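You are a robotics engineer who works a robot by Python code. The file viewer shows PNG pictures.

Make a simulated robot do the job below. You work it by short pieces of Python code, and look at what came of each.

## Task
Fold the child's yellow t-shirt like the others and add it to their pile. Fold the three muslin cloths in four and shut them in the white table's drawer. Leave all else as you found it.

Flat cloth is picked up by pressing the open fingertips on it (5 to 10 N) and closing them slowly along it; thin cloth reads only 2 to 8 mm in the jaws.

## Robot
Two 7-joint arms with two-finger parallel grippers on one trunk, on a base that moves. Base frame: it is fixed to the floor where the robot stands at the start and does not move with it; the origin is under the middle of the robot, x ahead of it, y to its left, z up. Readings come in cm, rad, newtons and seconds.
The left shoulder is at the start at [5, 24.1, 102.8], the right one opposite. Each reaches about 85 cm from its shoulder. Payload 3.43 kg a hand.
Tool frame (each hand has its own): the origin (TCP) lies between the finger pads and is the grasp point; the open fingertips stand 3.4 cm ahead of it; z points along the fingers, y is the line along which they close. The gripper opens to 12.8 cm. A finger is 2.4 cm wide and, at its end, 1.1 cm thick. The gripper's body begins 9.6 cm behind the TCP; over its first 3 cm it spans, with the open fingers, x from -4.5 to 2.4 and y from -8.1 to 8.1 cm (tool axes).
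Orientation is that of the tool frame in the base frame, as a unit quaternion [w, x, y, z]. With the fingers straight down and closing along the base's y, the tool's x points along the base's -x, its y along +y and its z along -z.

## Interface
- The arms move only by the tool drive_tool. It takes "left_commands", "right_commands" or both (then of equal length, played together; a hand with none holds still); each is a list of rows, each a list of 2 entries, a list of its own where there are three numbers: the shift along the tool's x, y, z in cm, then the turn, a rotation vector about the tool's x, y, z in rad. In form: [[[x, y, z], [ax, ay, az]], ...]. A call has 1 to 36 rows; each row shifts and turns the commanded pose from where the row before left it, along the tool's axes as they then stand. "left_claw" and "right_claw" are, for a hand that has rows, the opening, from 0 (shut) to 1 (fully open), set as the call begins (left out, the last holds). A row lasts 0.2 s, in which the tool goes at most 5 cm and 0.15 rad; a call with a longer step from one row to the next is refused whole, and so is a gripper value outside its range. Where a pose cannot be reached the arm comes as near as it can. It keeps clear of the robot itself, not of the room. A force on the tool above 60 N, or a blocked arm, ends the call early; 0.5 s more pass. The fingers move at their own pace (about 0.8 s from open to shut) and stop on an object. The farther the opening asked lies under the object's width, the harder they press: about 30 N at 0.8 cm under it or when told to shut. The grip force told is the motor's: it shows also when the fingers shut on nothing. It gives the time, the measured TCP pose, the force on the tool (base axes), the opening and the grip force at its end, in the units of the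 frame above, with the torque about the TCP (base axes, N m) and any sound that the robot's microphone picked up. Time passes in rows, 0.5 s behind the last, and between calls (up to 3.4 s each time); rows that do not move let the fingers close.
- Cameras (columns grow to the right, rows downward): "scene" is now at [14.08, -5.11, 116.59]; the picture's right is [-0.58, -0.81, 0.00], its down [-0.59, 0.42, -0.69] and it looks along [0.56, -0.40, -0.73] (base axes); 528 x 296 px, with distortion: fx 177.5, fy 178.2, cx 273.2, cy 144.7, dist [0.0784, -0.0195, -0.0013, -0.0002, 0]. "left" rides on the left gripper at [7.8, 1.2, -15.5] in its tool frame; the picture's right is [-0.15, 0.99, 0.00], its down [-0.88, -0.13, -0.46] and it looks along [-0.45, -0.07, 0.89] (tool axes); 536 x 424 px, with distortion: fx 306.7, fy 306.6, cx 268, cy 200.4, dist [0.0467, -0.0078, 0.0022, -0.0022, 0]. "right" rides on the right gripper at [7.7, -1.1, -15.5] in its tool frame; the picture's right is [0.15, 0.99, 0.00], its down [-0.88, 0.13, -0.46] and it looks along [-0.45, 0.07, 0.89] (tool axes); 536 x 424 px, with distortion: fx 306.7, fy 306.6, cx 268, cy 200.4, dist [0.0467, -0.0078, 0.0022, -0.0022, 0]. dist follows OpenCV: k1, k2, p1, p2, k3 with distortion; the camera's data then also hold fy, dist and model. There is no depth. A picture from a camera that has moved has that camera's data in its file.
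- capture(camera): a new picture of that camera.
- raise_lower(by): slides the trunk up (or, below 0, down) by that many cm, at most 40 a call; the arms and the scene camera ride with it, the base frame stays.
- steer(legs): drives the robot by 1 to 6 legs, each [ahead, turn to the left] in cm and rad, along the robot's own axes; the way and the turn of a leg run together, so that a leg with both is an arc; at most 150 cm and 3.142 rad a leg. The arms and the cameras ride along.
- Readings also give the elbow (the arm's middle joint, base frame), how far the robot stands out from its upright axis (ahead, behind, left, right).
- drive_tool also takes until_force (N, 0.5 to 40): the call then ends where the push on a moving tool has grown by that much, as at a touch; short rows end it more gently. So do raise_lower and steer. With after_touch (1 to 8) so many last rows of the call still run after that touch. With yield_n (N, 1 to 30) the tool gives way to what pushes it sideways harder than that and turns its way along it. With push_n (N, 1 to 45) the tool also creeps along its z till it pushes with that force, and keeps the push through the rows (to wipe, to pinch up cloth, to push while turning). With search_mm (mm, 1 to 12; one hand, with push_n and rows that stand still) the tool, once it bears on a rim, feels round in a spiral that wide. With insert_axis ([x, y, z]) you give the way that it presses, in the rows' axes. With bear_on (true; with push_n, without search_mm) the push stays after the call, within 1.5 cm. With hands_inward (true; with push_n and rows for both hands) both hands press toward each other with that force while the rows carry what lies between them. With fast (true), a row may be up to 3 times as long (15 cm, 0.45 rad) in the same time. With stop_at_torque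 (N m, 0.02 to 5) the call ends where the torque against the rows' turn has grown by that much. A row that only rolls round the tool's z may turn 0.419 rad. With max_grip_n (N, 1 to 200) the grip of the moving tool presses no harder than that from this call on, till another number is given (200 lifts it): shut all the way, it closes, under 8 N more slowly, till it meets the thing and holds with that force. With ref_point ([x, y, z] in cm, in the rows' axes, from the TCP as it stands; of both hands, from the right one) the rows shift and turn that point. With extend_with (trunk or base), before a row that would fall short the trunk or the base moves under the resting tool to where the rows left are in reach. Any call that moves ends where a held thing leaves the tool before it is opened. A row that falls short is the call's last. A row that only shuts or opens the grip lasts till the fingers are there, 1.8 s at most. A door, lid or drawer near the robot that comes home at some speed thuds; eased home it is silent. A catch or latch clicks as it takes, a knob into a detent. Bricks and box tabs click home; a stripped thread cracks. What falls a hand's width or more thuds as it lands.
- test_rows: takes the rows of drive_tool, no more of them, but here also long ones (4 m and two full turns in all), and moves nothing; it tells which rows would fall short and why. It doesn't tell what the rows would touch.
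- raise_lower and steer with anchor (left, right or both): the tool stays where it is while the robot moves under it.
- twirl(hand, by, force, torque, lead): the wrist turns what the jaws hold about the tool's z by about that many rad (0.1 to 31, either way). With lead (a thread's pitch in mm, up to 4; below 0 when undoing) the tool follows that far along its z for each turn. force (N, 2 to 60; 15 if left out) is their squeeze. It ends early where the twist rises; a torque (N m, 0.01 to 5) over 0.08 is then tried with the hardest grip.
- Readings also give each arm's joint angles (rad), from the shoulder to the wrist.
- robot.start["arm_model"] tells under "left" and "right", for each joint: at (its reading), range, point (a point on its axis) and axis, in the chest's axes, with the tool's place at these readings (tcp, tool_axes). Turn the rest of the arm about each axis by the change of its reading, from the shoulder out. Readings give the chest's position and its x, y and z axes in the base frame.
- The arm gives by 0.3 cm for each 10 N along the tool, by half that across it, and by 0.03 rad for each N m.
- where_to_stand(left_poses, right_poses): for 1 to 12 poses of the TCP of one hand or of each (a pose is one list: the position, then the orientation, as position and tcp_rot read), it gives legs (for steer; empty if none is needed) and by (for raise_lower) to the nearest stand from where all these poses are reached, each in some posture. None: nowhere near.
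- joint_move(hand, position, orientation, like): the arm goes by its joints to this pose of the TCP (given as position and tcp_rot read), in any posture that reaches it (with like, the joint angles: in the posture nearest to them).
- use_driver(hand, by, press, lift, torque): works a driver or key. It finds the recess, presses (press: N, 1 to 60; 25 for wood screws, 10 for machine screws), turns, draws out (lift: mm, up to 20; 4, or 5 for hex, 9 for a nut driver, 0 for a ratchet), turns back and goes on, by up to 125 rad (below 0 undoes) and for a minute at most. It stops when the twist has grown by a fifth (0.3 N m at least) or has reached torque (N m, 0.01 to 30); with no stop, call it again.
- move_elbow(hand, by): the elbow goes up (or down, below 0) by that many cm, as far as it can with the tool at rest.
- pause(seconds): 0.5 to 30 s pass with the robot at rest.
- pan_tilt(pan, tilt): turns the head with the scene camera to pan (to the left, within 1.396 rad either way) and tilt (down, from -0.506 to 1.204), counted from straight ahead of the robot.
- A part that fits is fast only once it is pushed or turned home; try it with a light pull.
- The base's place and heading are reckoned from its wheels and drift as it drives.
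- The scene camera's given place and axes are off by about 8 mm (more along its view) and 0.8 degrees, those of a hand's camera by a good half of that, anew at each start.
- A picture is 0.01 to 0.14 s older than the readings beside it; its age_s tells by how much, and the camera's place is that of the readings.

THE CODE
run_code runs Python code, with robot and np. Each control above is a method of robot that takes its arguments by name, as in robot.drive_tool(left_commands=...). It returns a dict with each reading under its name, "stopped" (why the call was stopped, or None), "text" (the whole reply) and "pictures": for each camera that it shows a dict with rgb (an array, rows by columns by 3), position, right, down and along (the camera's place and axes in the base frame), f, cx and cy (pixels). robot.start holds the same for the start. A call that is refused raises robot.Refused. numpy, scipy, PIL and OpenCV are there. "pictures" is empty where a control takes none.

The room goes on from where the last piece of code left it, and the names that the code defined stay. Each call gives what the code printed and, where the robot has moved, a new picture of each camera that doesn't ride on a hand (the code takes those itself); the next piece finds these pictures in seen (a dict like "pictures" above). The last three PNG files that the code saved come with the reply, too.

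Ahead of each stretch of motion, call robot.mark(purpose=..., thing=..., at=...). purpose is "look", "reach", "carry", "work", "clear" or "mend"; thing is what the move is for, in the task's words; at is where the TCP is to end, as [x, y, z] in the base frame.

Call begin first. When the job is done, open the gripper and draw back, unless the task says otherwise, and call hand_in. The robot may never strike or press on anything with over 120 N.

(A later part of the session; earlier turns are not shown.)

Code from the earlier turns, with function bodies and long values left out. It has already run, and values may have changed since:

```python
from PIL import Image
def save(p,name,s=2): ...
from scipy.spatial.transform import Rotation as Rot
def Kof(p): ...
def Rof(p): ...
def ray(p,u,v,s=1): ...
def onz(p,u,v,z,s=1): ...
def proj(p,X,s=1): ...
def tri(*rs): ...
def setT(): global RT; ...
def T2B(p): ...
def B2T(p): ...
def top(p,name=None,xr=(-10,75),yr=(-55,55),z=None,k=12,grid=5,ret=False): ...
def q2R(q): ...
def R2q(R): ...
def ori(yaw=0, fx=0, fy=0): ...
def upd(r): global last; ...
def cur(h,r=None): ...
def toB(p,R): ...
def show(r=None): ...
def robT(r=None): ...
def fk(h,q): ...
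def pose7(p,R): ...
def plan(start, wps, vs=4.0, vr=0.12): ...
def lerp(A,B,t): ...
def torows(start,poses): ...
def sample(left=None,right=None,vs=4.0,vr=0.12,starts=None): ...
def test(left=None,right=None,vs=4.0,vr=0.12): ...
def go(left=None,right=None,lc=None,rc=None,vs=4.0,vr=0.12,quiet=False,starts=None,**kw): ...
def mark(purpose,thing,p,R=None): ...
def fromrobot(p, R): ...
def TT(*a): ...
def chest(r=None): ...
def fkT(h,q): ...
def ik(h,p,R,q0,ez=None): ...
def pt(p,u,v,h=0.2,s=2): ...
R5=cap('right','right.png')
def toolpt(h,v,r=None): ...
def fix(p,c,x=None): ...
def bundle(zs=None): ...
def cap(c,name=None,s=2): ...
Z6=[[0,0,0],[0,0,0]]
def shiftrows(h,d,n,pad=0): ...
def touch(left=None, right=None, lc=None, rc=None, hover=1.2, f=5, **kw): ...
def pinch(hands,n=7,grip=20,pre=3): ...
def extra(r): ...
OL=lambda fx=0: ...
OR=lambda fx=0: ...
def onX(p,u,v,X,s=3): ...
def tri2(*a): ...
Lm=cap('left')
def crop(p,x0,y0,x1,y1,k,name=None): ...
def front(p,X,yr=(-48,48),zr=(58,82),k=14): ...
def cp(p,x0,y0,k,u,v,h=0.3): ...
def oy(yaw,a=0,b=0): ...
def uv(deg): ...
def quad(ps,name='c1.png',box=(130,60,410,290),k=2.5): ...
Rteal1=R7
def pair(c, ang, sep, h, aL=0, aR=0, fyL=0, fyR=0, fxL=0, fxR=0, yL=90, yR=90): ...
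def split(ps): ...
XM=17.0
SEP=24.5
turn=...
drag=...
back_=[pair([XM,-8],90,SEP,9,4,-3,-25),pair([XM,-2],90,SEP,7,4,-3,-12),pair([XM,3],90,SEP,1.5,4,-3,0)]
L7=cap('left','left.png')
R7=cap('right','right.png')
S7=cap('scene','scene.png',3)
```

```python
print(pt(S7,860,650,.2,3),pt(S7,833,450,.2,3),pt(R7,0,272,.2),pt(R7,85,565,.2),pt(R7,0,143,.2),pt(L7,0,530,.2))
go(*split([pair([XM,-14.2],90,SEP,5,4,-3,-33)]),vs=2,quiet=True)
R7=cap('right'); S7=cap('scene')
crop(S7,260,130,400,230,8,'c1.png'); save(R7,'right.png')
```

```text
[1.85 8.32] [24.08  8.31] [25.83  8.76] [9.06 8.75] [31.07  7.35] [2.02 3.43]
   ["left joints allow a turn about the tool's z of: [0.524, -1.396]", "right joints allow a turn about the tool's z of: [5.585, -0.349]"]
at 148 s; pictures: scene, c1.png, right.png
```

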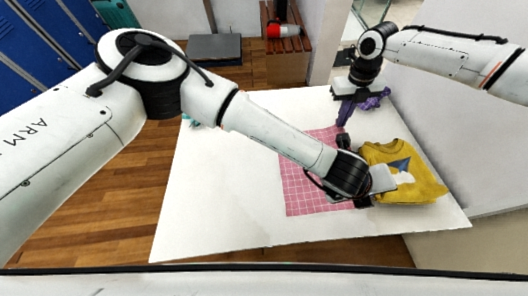

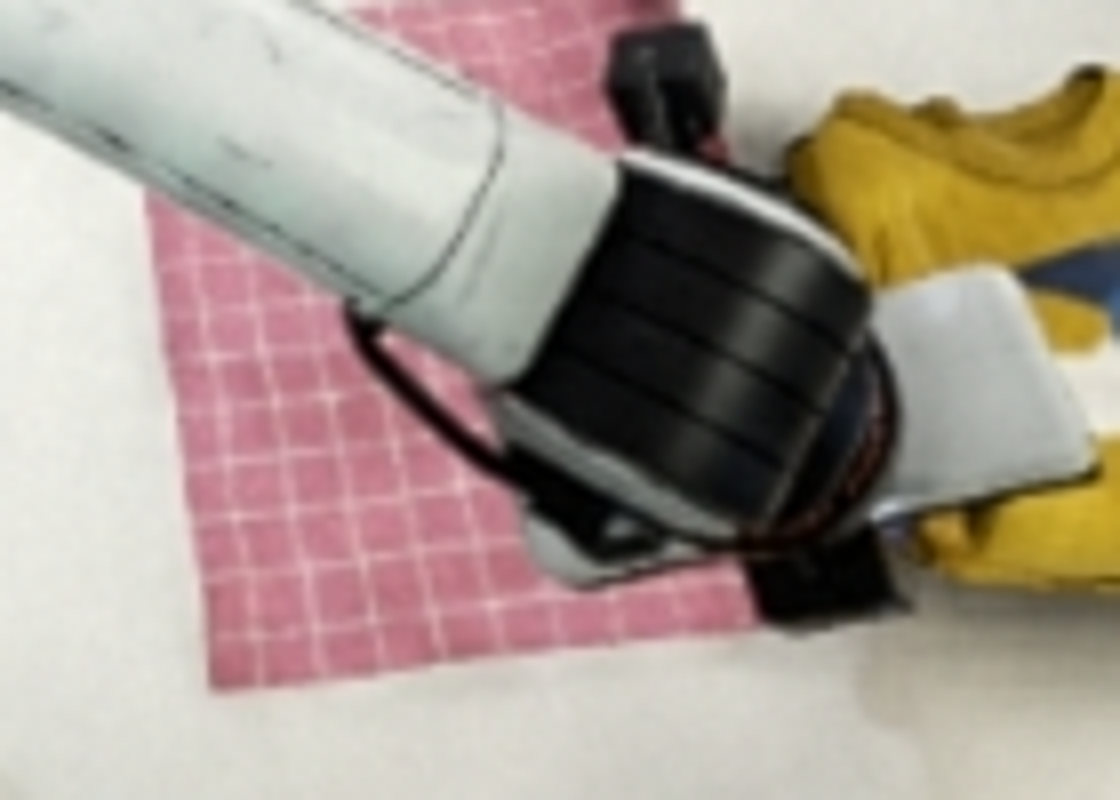

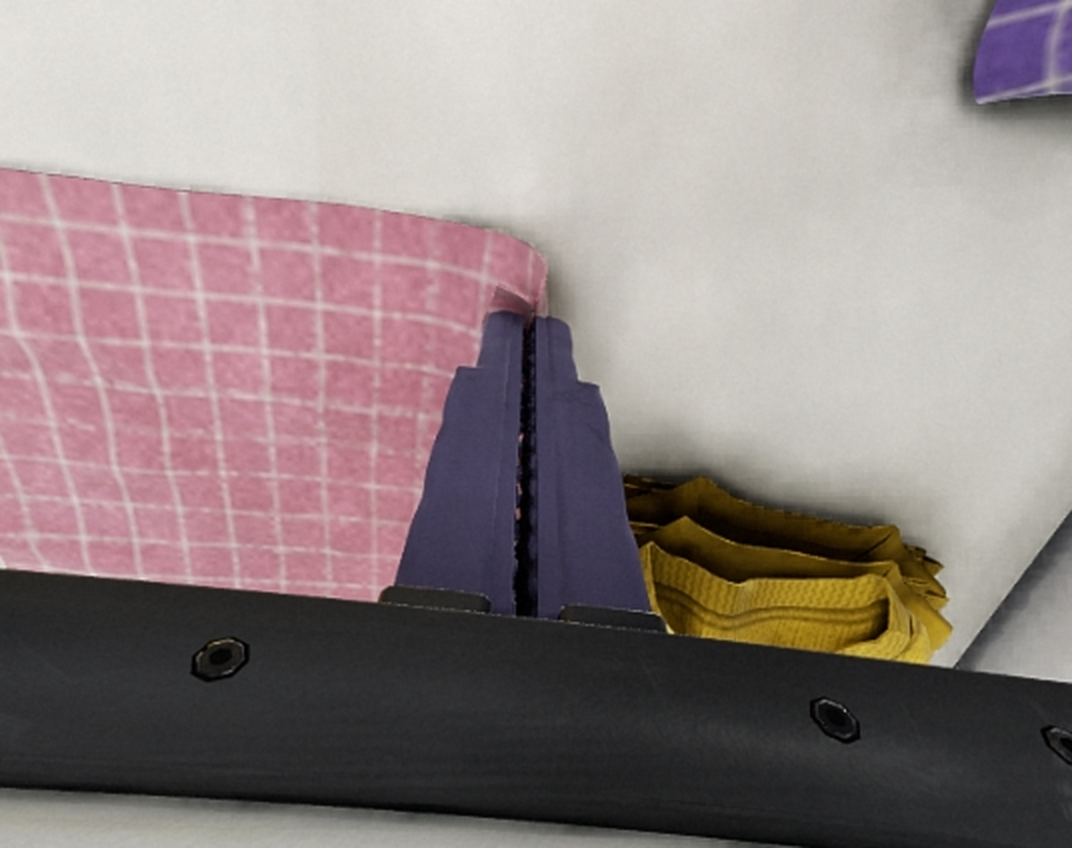

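```python
XM=16.6
fb=[pair([XM+.3,-12],90,SEP,7.5,4,-3,-30),pair([XM+.1,-7],90,SEP,9,4,-3,-20),pair([XM,-1.5],90,SEP,7.5,4,-3,-10),pair([XM,3],90,SEP,4,4,-3,-3),pair([XM,5.0],90,SEP,1.3,4,-3,0)]
mark('work','pink muslin cloth',fb[-1][1][0],fb[-1][1][1])
t=test(*split(fb))
if 'every row' in t['text']:
    go(*split(fb),vs=2.5)
    L7=cap('left','left.png'); R7=cap('right','right.png')
```

```text
7 rows: every row is in reach
t 150.9 stopped: None
  left tip [4.27 5.04 1.36] z [ 0.07  0.   -1.  ] x [1.   0.   0.07] w 0.24 g 18.2 F [ 3.26 -0.18  1.3 ] elb [ 14.25  28.02 123.4 ] q [ 1.65 -0.17 -2.09  1.85 -1.71  1.08  2.16]
  right tip [28.79  5.08  1.4 ] z [-0.05  0.   -1.  ] x [ 1.   -0.   -0.05] w 0.2 g 17.0 F [-1.19 -0.53  0.  ] elb [  9.34 -15.64 114.6 ] q [ 1.33  0.15 -1.64  1.08  1.45 -1.4  -2.3 ]
   ["left joints allow a turn about the tool's z of: [5.061, -0.873]", "right joints allow a turn about the tool's z of: [5.411, -0.698]"]
at 151 s; pictures: scene, left.png, right.png
```

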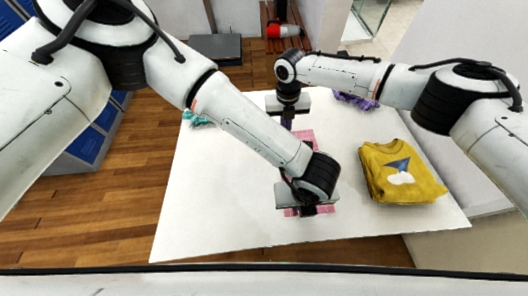

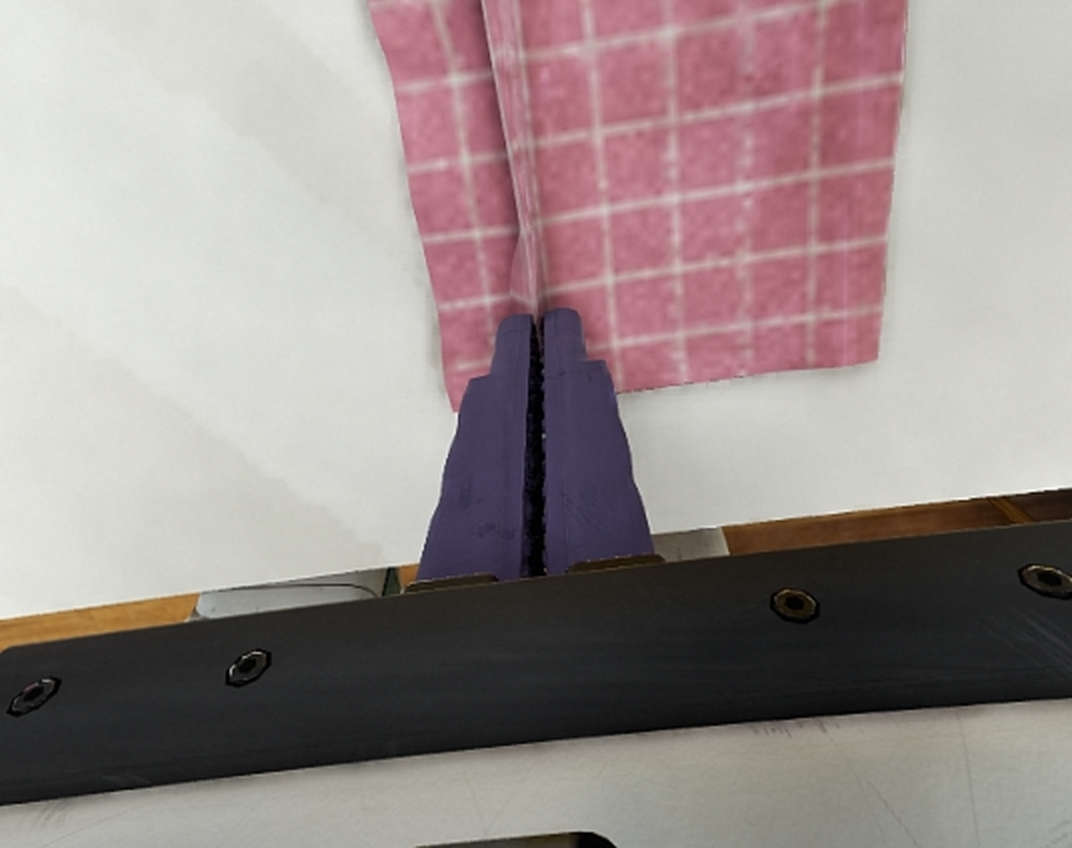

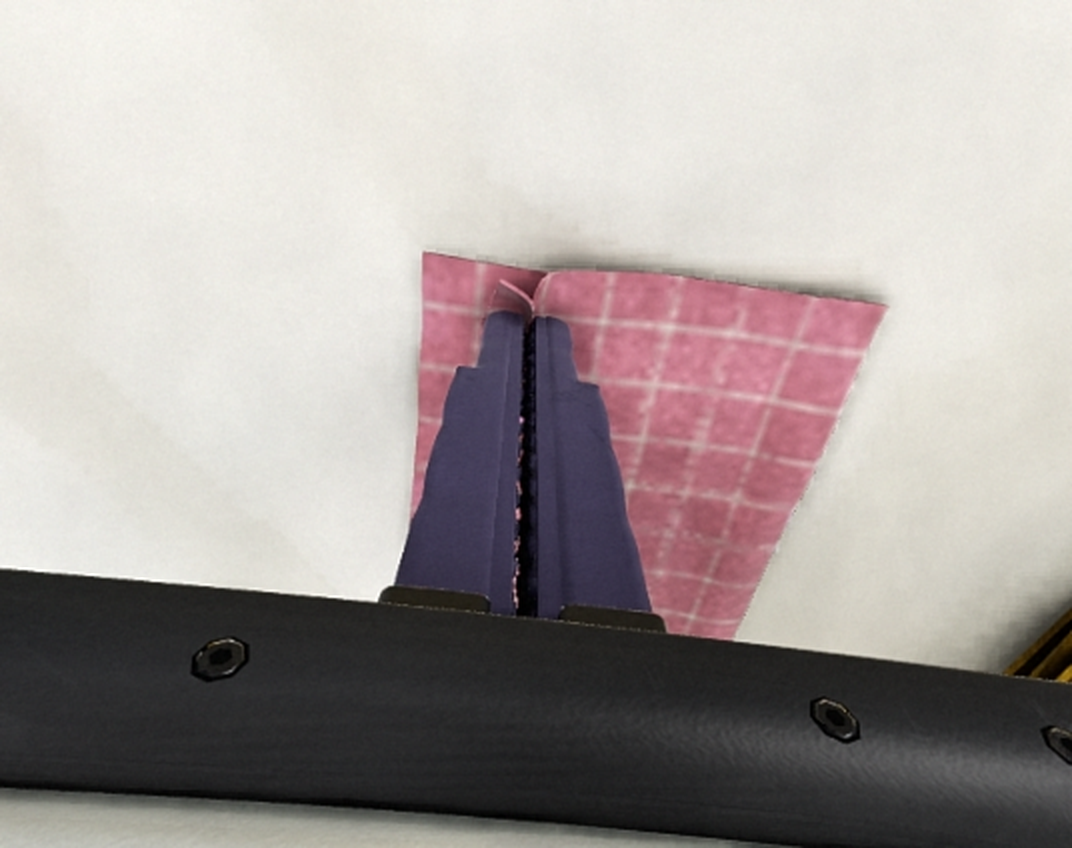

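```python
print(pt(L7,455,412,.2),pt(L7,878,358,.6),pt(R7,423,252,.2),pt(R7,888,306,.6))
mark('clear','pink muslin cloth',[30,5,14])
r=upd(robot.drive_tool(left_commands=[Z6],right_commands=[Z6],left_claw=7/12.8,right_claw=7/12.8))
L6=cap('left'); R6=cap('right')
a,Ra=cur('left'); b,Rb=cur('right')
lw=[(a+[0,0,5],Ra),([14,20,15],oy(160,0)),([30,38,18],ori(135,12))]; rw=[(b+[0,0,5],Rb),([31,8,13],oy(150,0)),([34,14,18],ori(90,10,14))]
t=test(lw,rw)
if 'every row' in t['text']:
    mark('reach','teal muslin cloth',[38,38,3])
    go(lw,rw)
    L7=cap('left','left.png'); R7=cap('right','right.png'); S7=cap('scene','scene.png',3)
```

```text
[2.02 8.63] [ 2.03 -6.03] [31.07  8.64] [31.62 -5.98]
16 rows: every row is in reach
t 156.1 stopped: None
  left tip [30.02 38.   17.94] z [ 0.21 -0.   -0.98] x [ 0.69 -0.71  0.15] w 7.0 g 0.1 F [ 0.55 -0.74  2.5 ] elb [  5.15  60.66 128.7 ] q [ 1.98  0.97 -2.02  1.86 -1.55  1.29  0.19]
  right tip [34.11 13.99 17.97] z [ 0.17  0.24 -0.95] x [ 0.02 -0.97 -0.24] w 7.01 g 0.0 F [-0.79 -0.68 -0.2 ] elb [ 10.29 -15.55 120.8 ] q [ 1.53  0.14 -1.44  1.2   1.49 -1.37 -0.62]
   ["left joints allow a turn about the tool's z of: [3.142, -2.793]", "right joints allow a turn about the tool's z of: [3.665, -2.269]"]
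at 156 s; pictures: scene, left.png, right.png, scene.png
```

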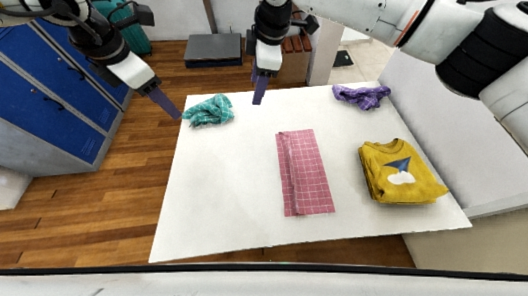

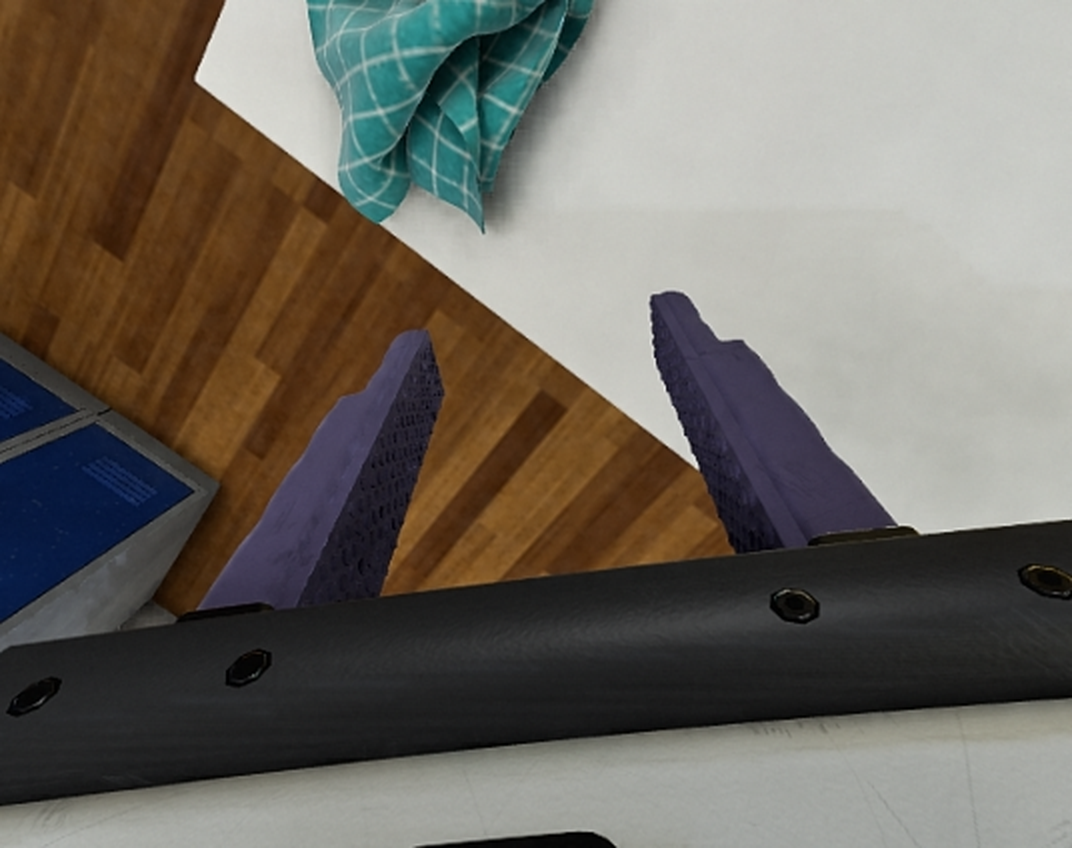

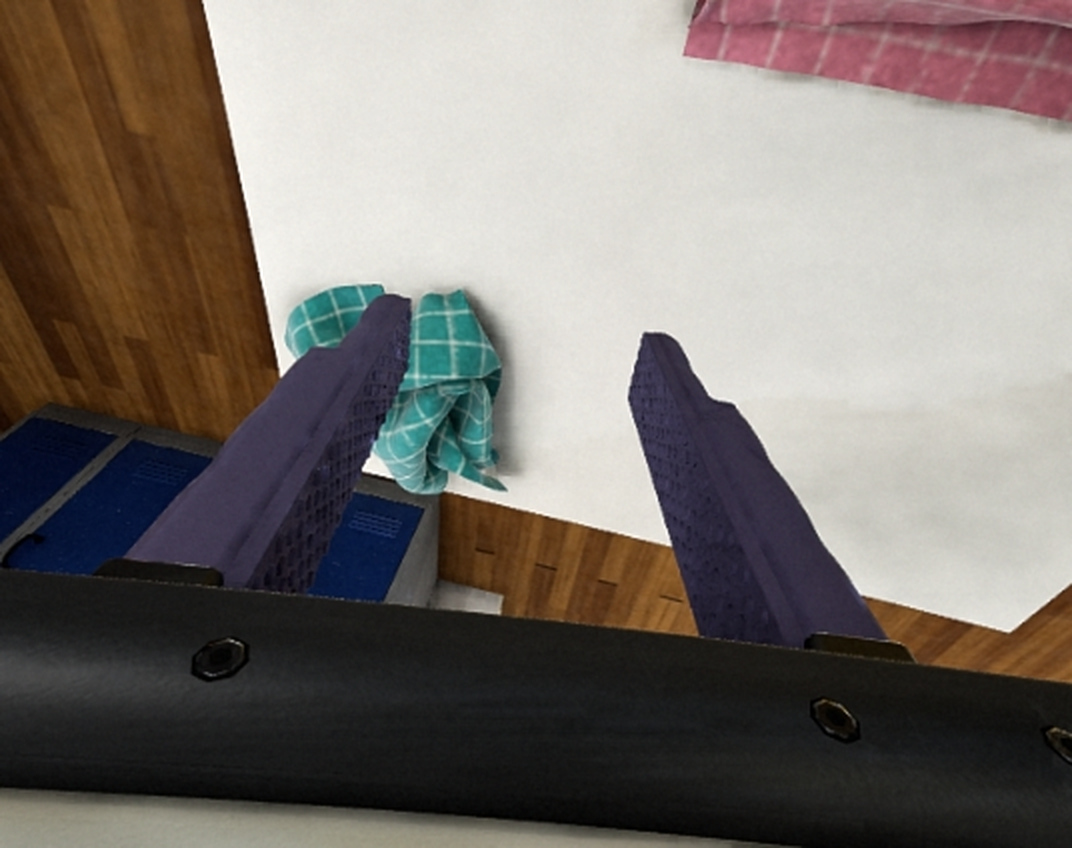

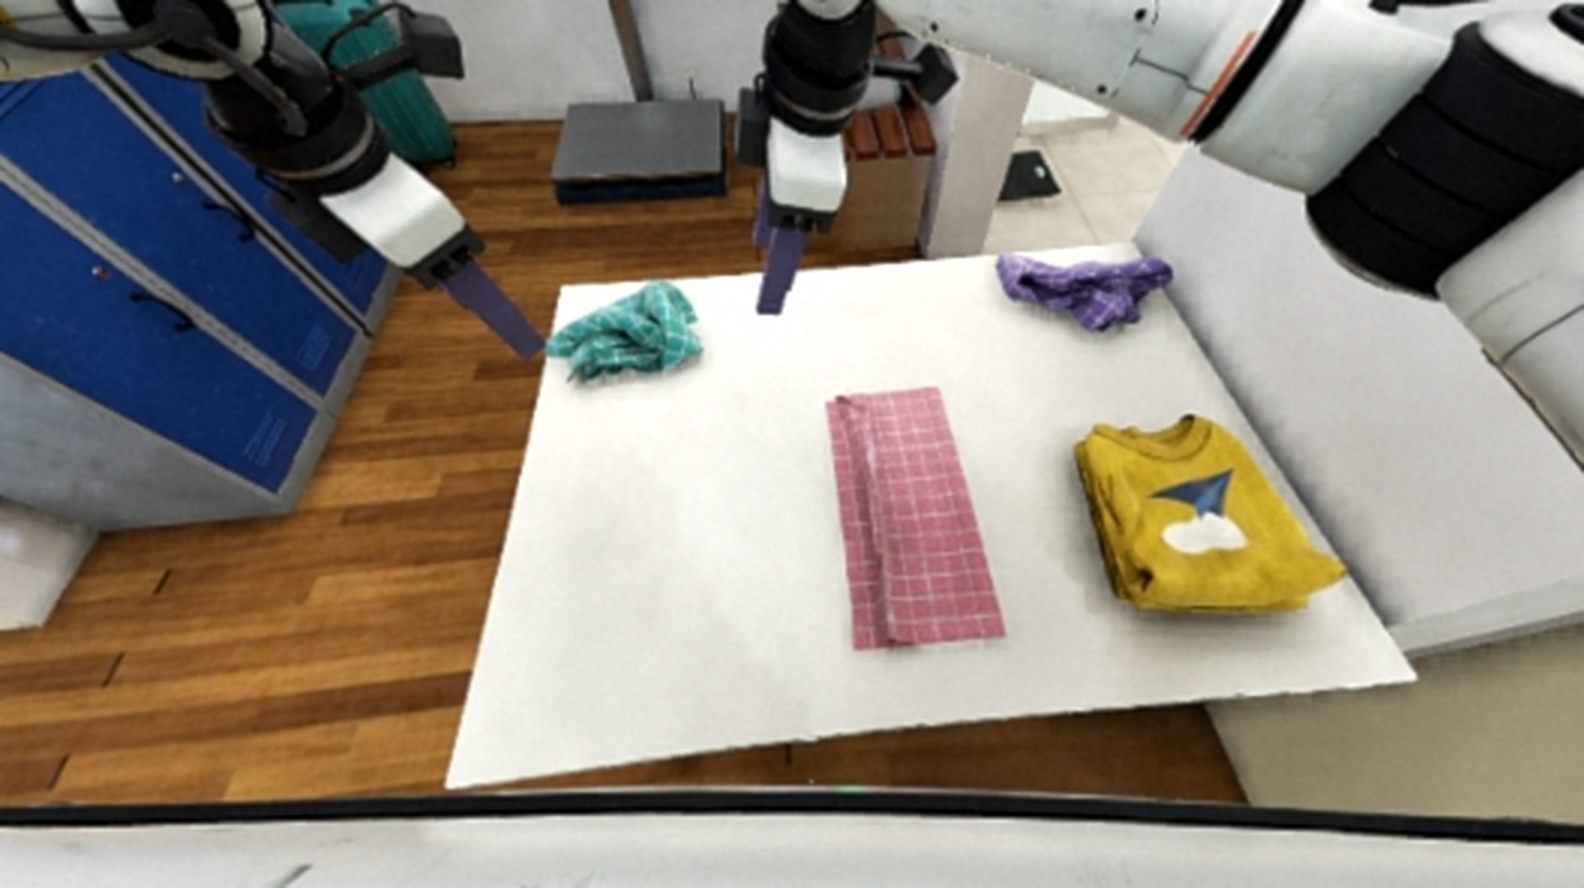

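```python
quad([L6,R6],box=(150,20,450,260),k=2.4)
crop(S7,260,120,350,225,10,'c2.png'); crop(R7,330,0,536,80,6,'c3.png')
```

```text
at 156 s; pictures: c1.png, c2.png, c3.png
```

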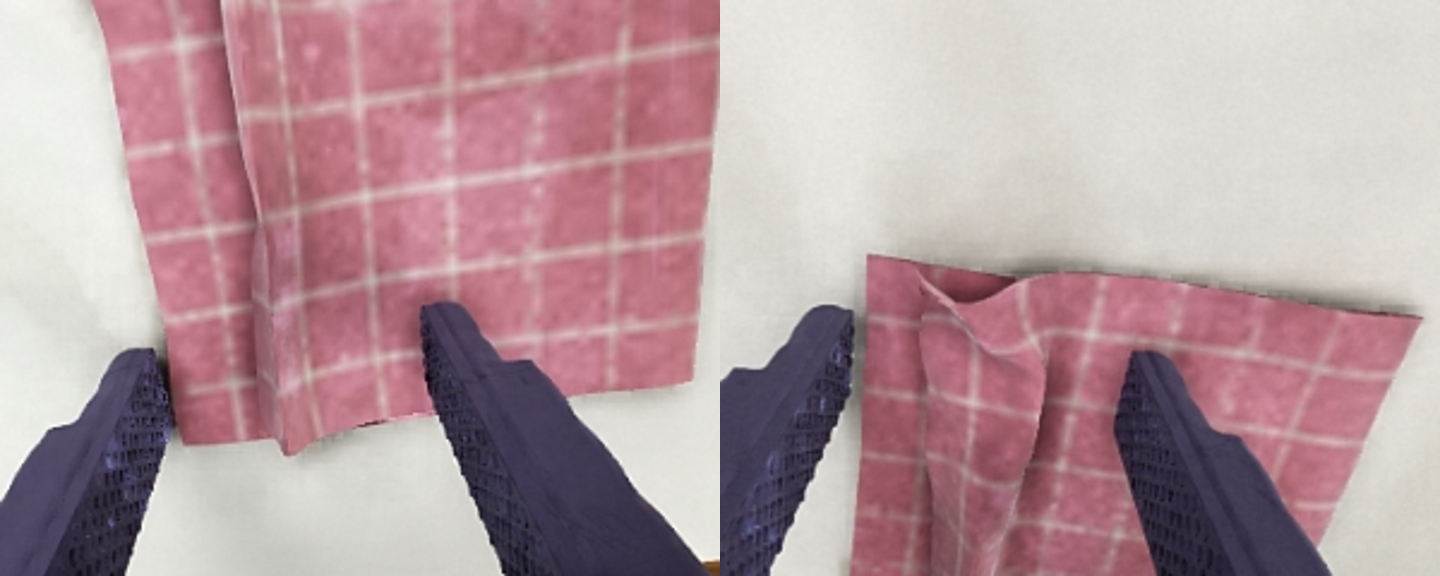

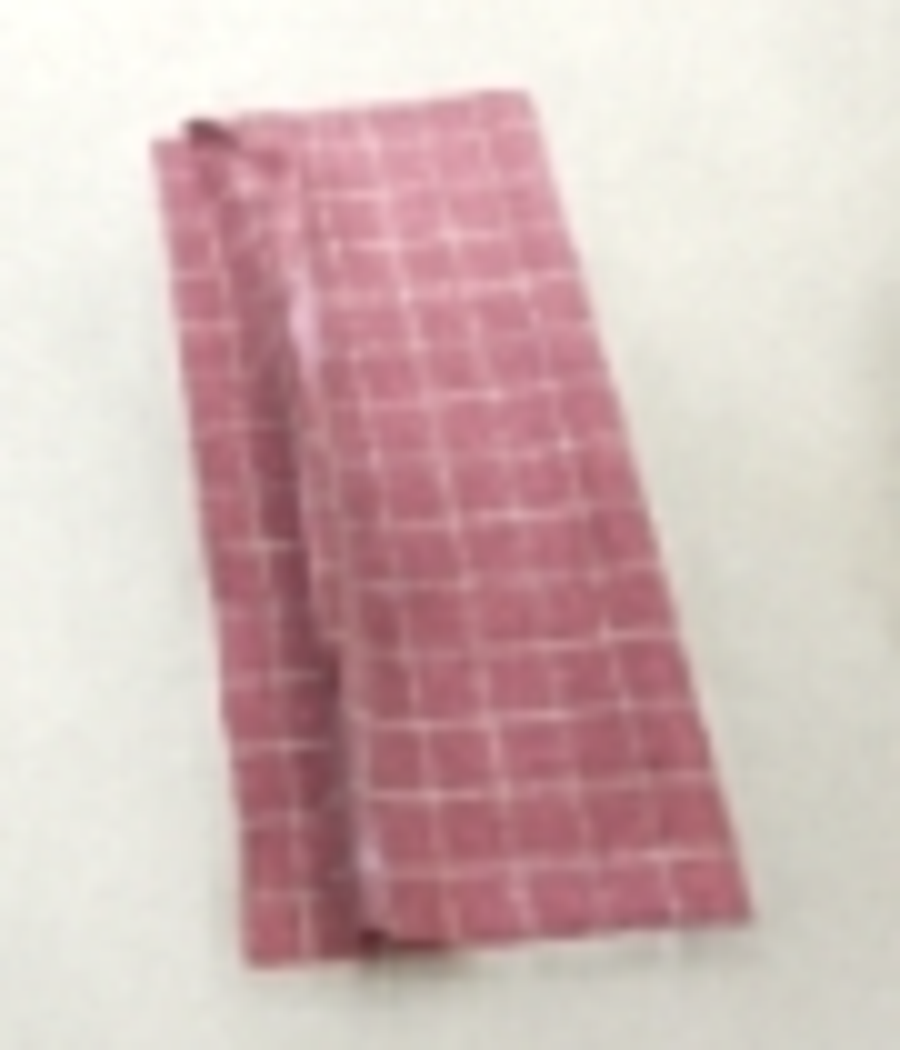

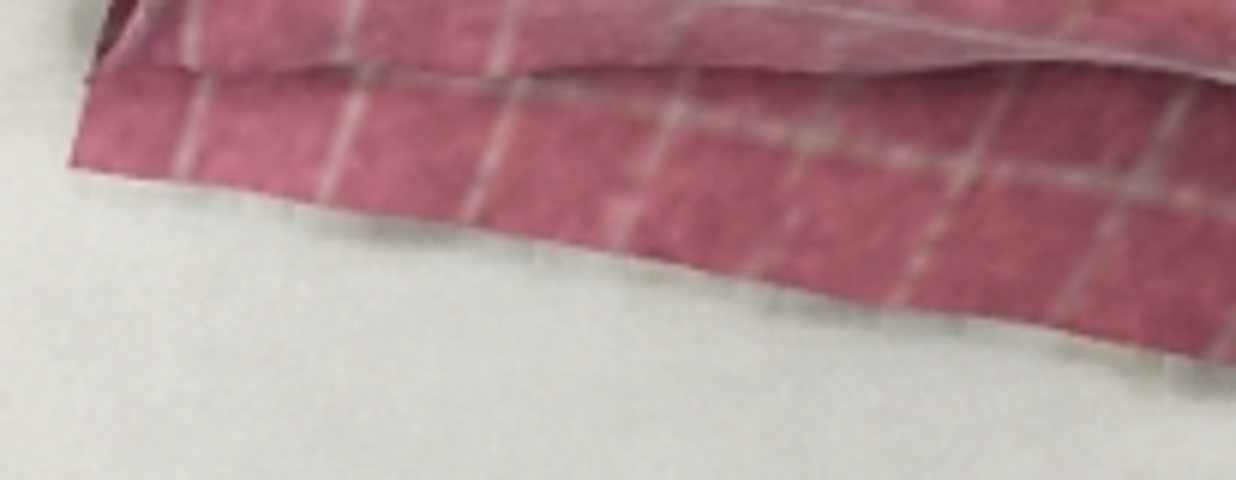

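```python
Lt2=L7; Rt2=R7; St2=S7
crop(Lm,0,80,190,270,6,'c1.png'); crop(fix(R5,'right'),250,170,520,315,5,'c2.png'); 
a=crop(Lt2,140,0,310,130,5); b=crop(Rteal1,65,115,195,225,6)
im=Image.new('RGB',(a.width+b.width,max(a.height,b.height))); im.paste(a,(0,0)); im.paste(b,(a.width,0)); im.save('c3.png')
```

```text
at 156 s; pictures: c1.png, c2.png, c3.png
```

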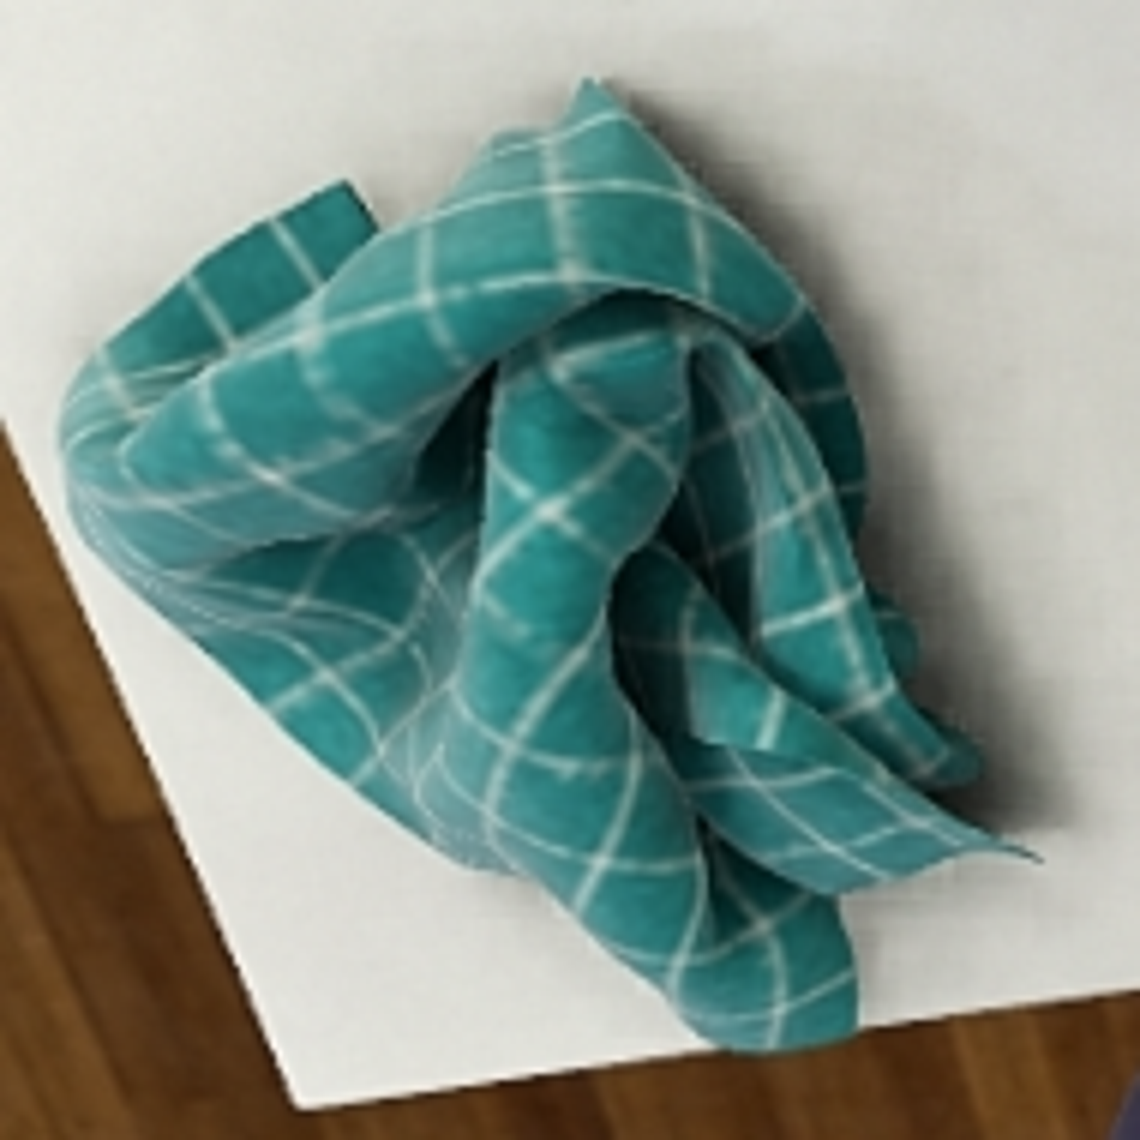

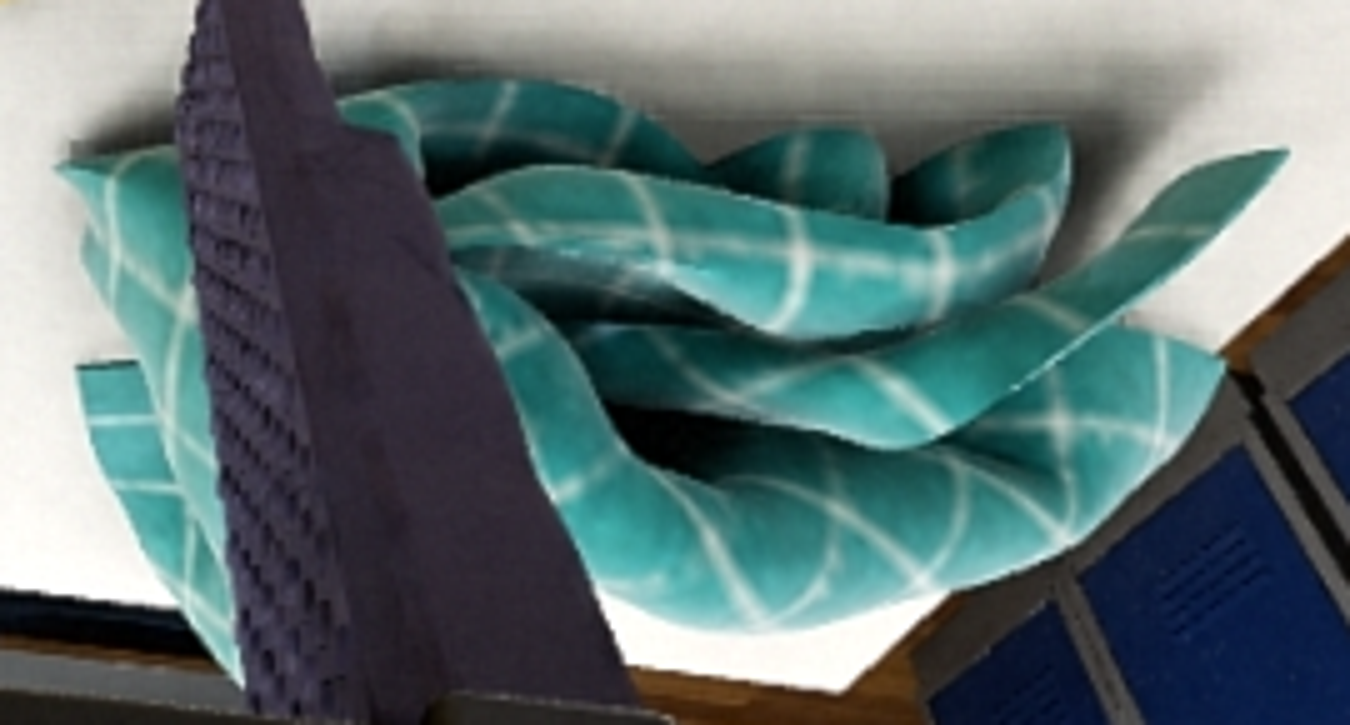

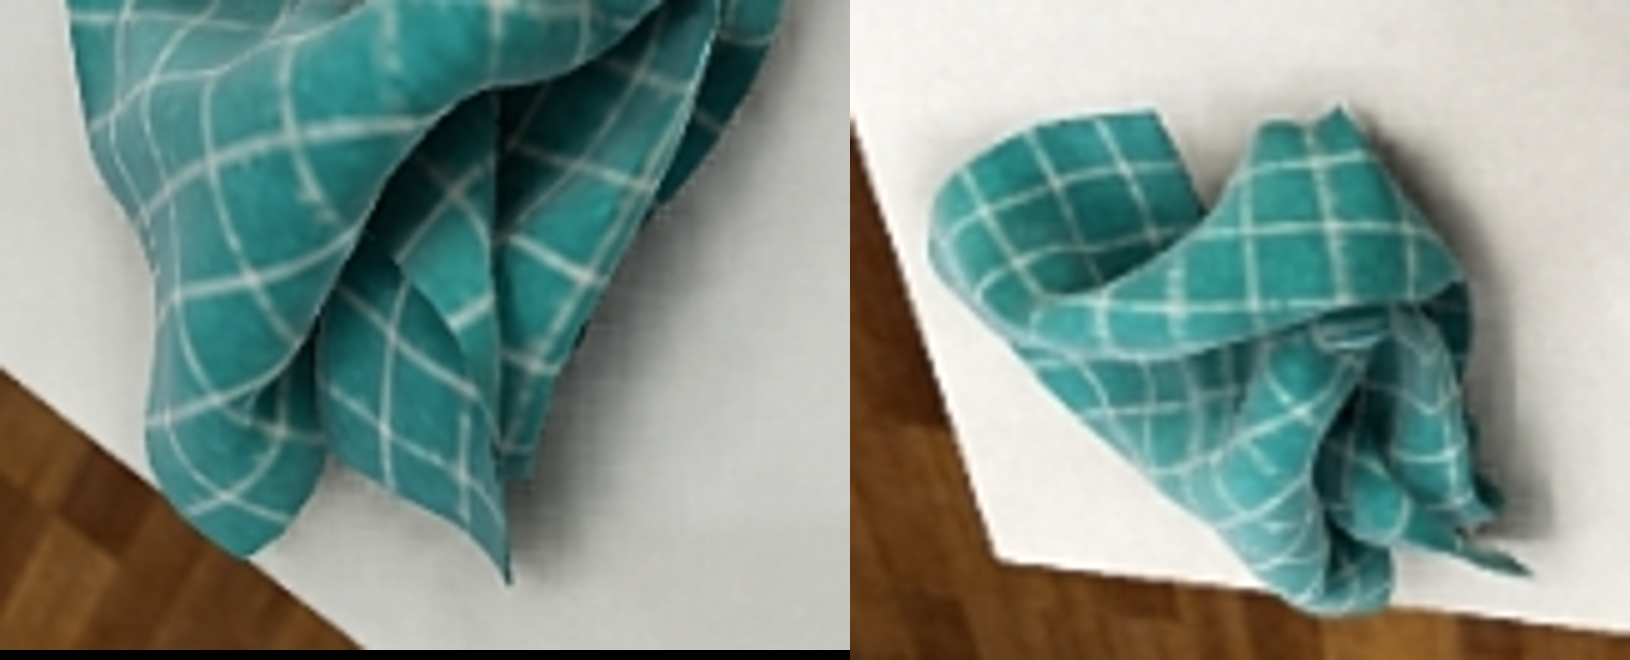

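```python
mark('reach','teal muslin cloth',[44,27,1])
r=upd(robot.steer(legs=[[0,0.28]])); print(robT())
lw=[([37,47,14],ori(90,14,0))]; rw=[([41,27,13],ori(60,24,0))]
t=test(lw,rw)
if 'every row' in t['text']:
    go(lw,rw,lc=9,rc=9)
    L7=cap('left','left.png'); R7=cap('right','right.png'); S7=cap('scene','scene.png',3)
```

```text
(array([-22.78,  14.77]), 0.16699999999999998, 121.9)
9 rows: every row is in reach
t 159.9 stopped: None
  left tip [36.97 47.08 13.94] z [ 0.24 -0.   -0.97] x [-0. -1.  0.] w 9.0 g 0.1 F [-1.32 -0.48 -1.7 ] elb [  2.89  57.89 125.3 ] q [ 1.72  0.53 -1.91  1.19 -1.46  1.15 -1.1 ]
  right tip [40.92 27.03 13.05] z [ 0.41 -0.01 -0.91] x [-0.46 -0.87 -0.2 ] w 9.01 g 0.1 F [-0.18 -1.07  0.7 ] elb [ 16.13   0.46 119.7 ] q [ 1.5  -0.05 -1.62  0.94  1.15 -1.34  0.17]
   ["left joints allow a turn about the tool's z of: [1.92, -4.189]", "right joints allow a turn about the tool's z of: [2.967, -3.142]"]
at 160 s; pictures: scene, left.png, right.png, scene.png
```

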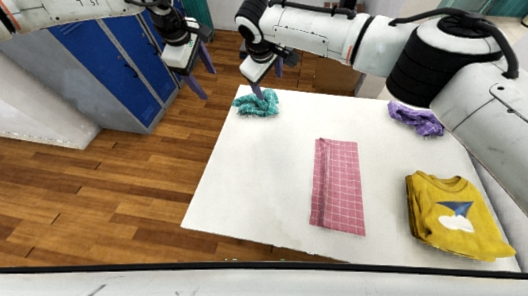

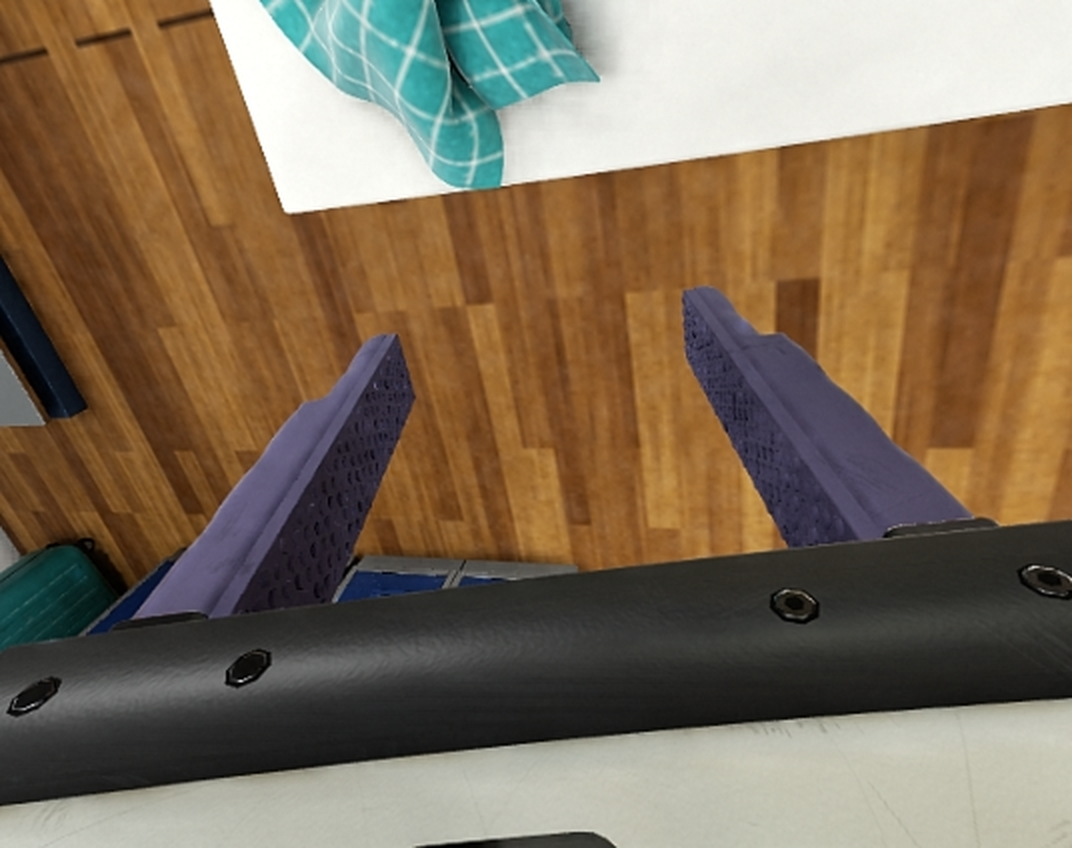

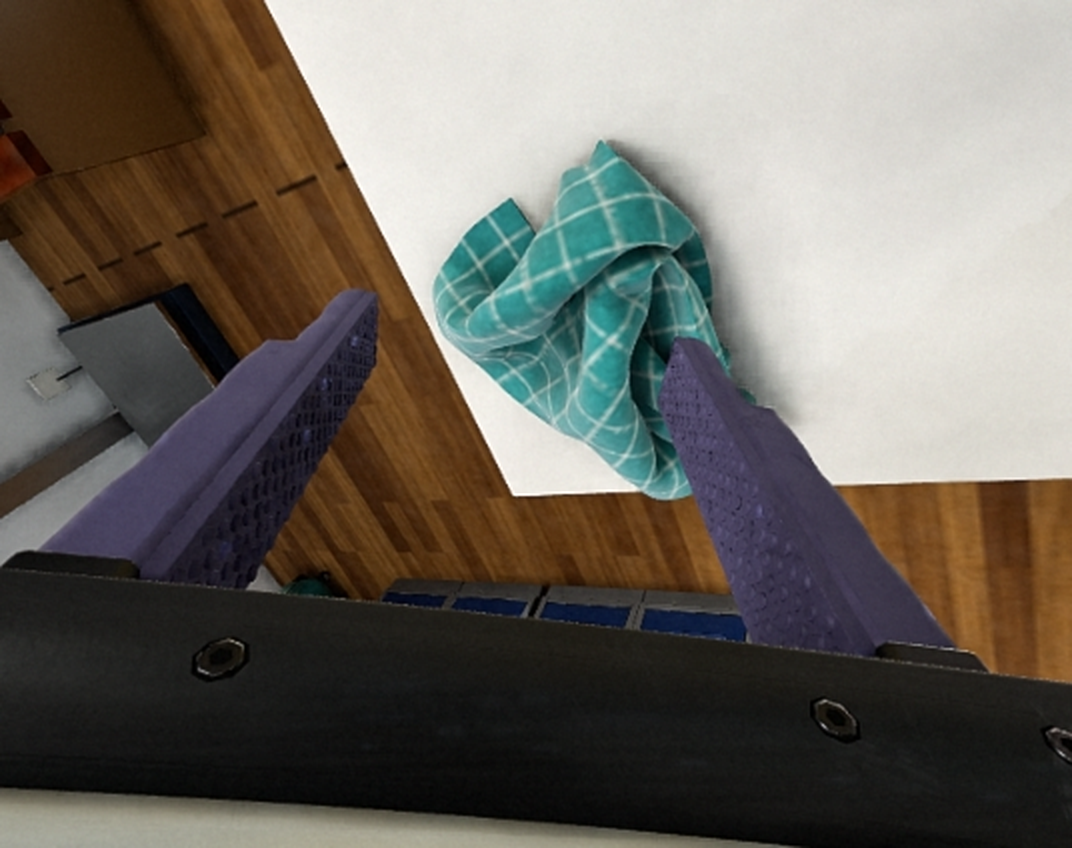

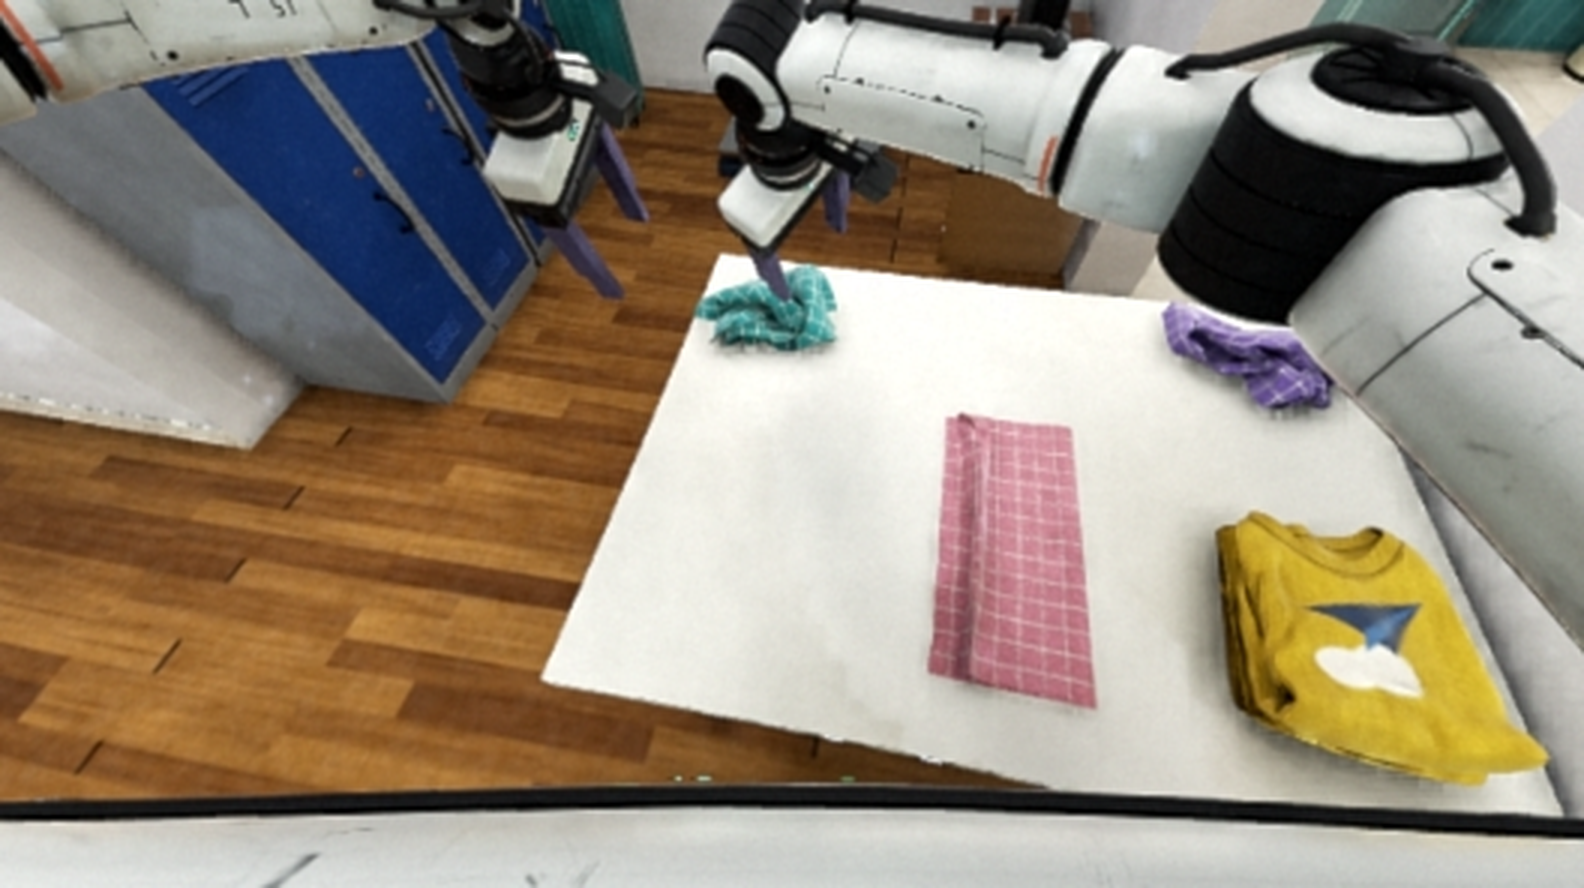

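```python
Lt3=L7; Rt3=R7
def cr(x0,y0,k,u,v): return (x0+(u+.5)/k-.5,y0+(v+.5)/k-.5,1)
R5c=fix(R5,'right')
print('C3',tri2((Lt3,500,187,2),(Lm,*cr(0,80,6,856,1030)),(Lt2,*cr(140,0,5,250,556)),(R5c,*cr(250,170,5,1225,362))))
print('C2',tri2((Lt3,599,80,2),(Lm,*cr(0,80,6,1042,860)),(Lt2,*cr(140,0,5,510,586)),(R5c,*cr(250,170,5,1288,150))))
print('C1',tri2((Rt3,512,198,2),(Lm,*cr(0,80,6,346,181)),(R5c,*cr(250,170,5,78,366)),(Rteal1,*cr(65,115,6,305,110))))
a=crop(Lt3,150,0,320,110,6); b=crop(Rt3,205,60,385,260,4)
im=Image.new('RGB',(a.width+b.width,max(a.height,b.height))); im.paste(a,(0,0)); im.paste(b,(a.width,0)); im.save('c3.png')
print('table corner',pt(Lt3,286,213,0),pt(Rt3,512,496,0))
```

```text
C3 (array([41.93, 43.6 ,  0.37]), [0.12, 0.13, 0.13, 0.14])
C2 (array([36.15, 39.76,  1.78]), [0.13, 0.09, 0.11, 0.15])
C1 (array([46.41, 24.45,  0.33]), [0.02, 0.08, 0.07, 0.01])
table corner [55.21 43.63] [55.41 43.8 ]
at 160 s; pictures: c3.png
```

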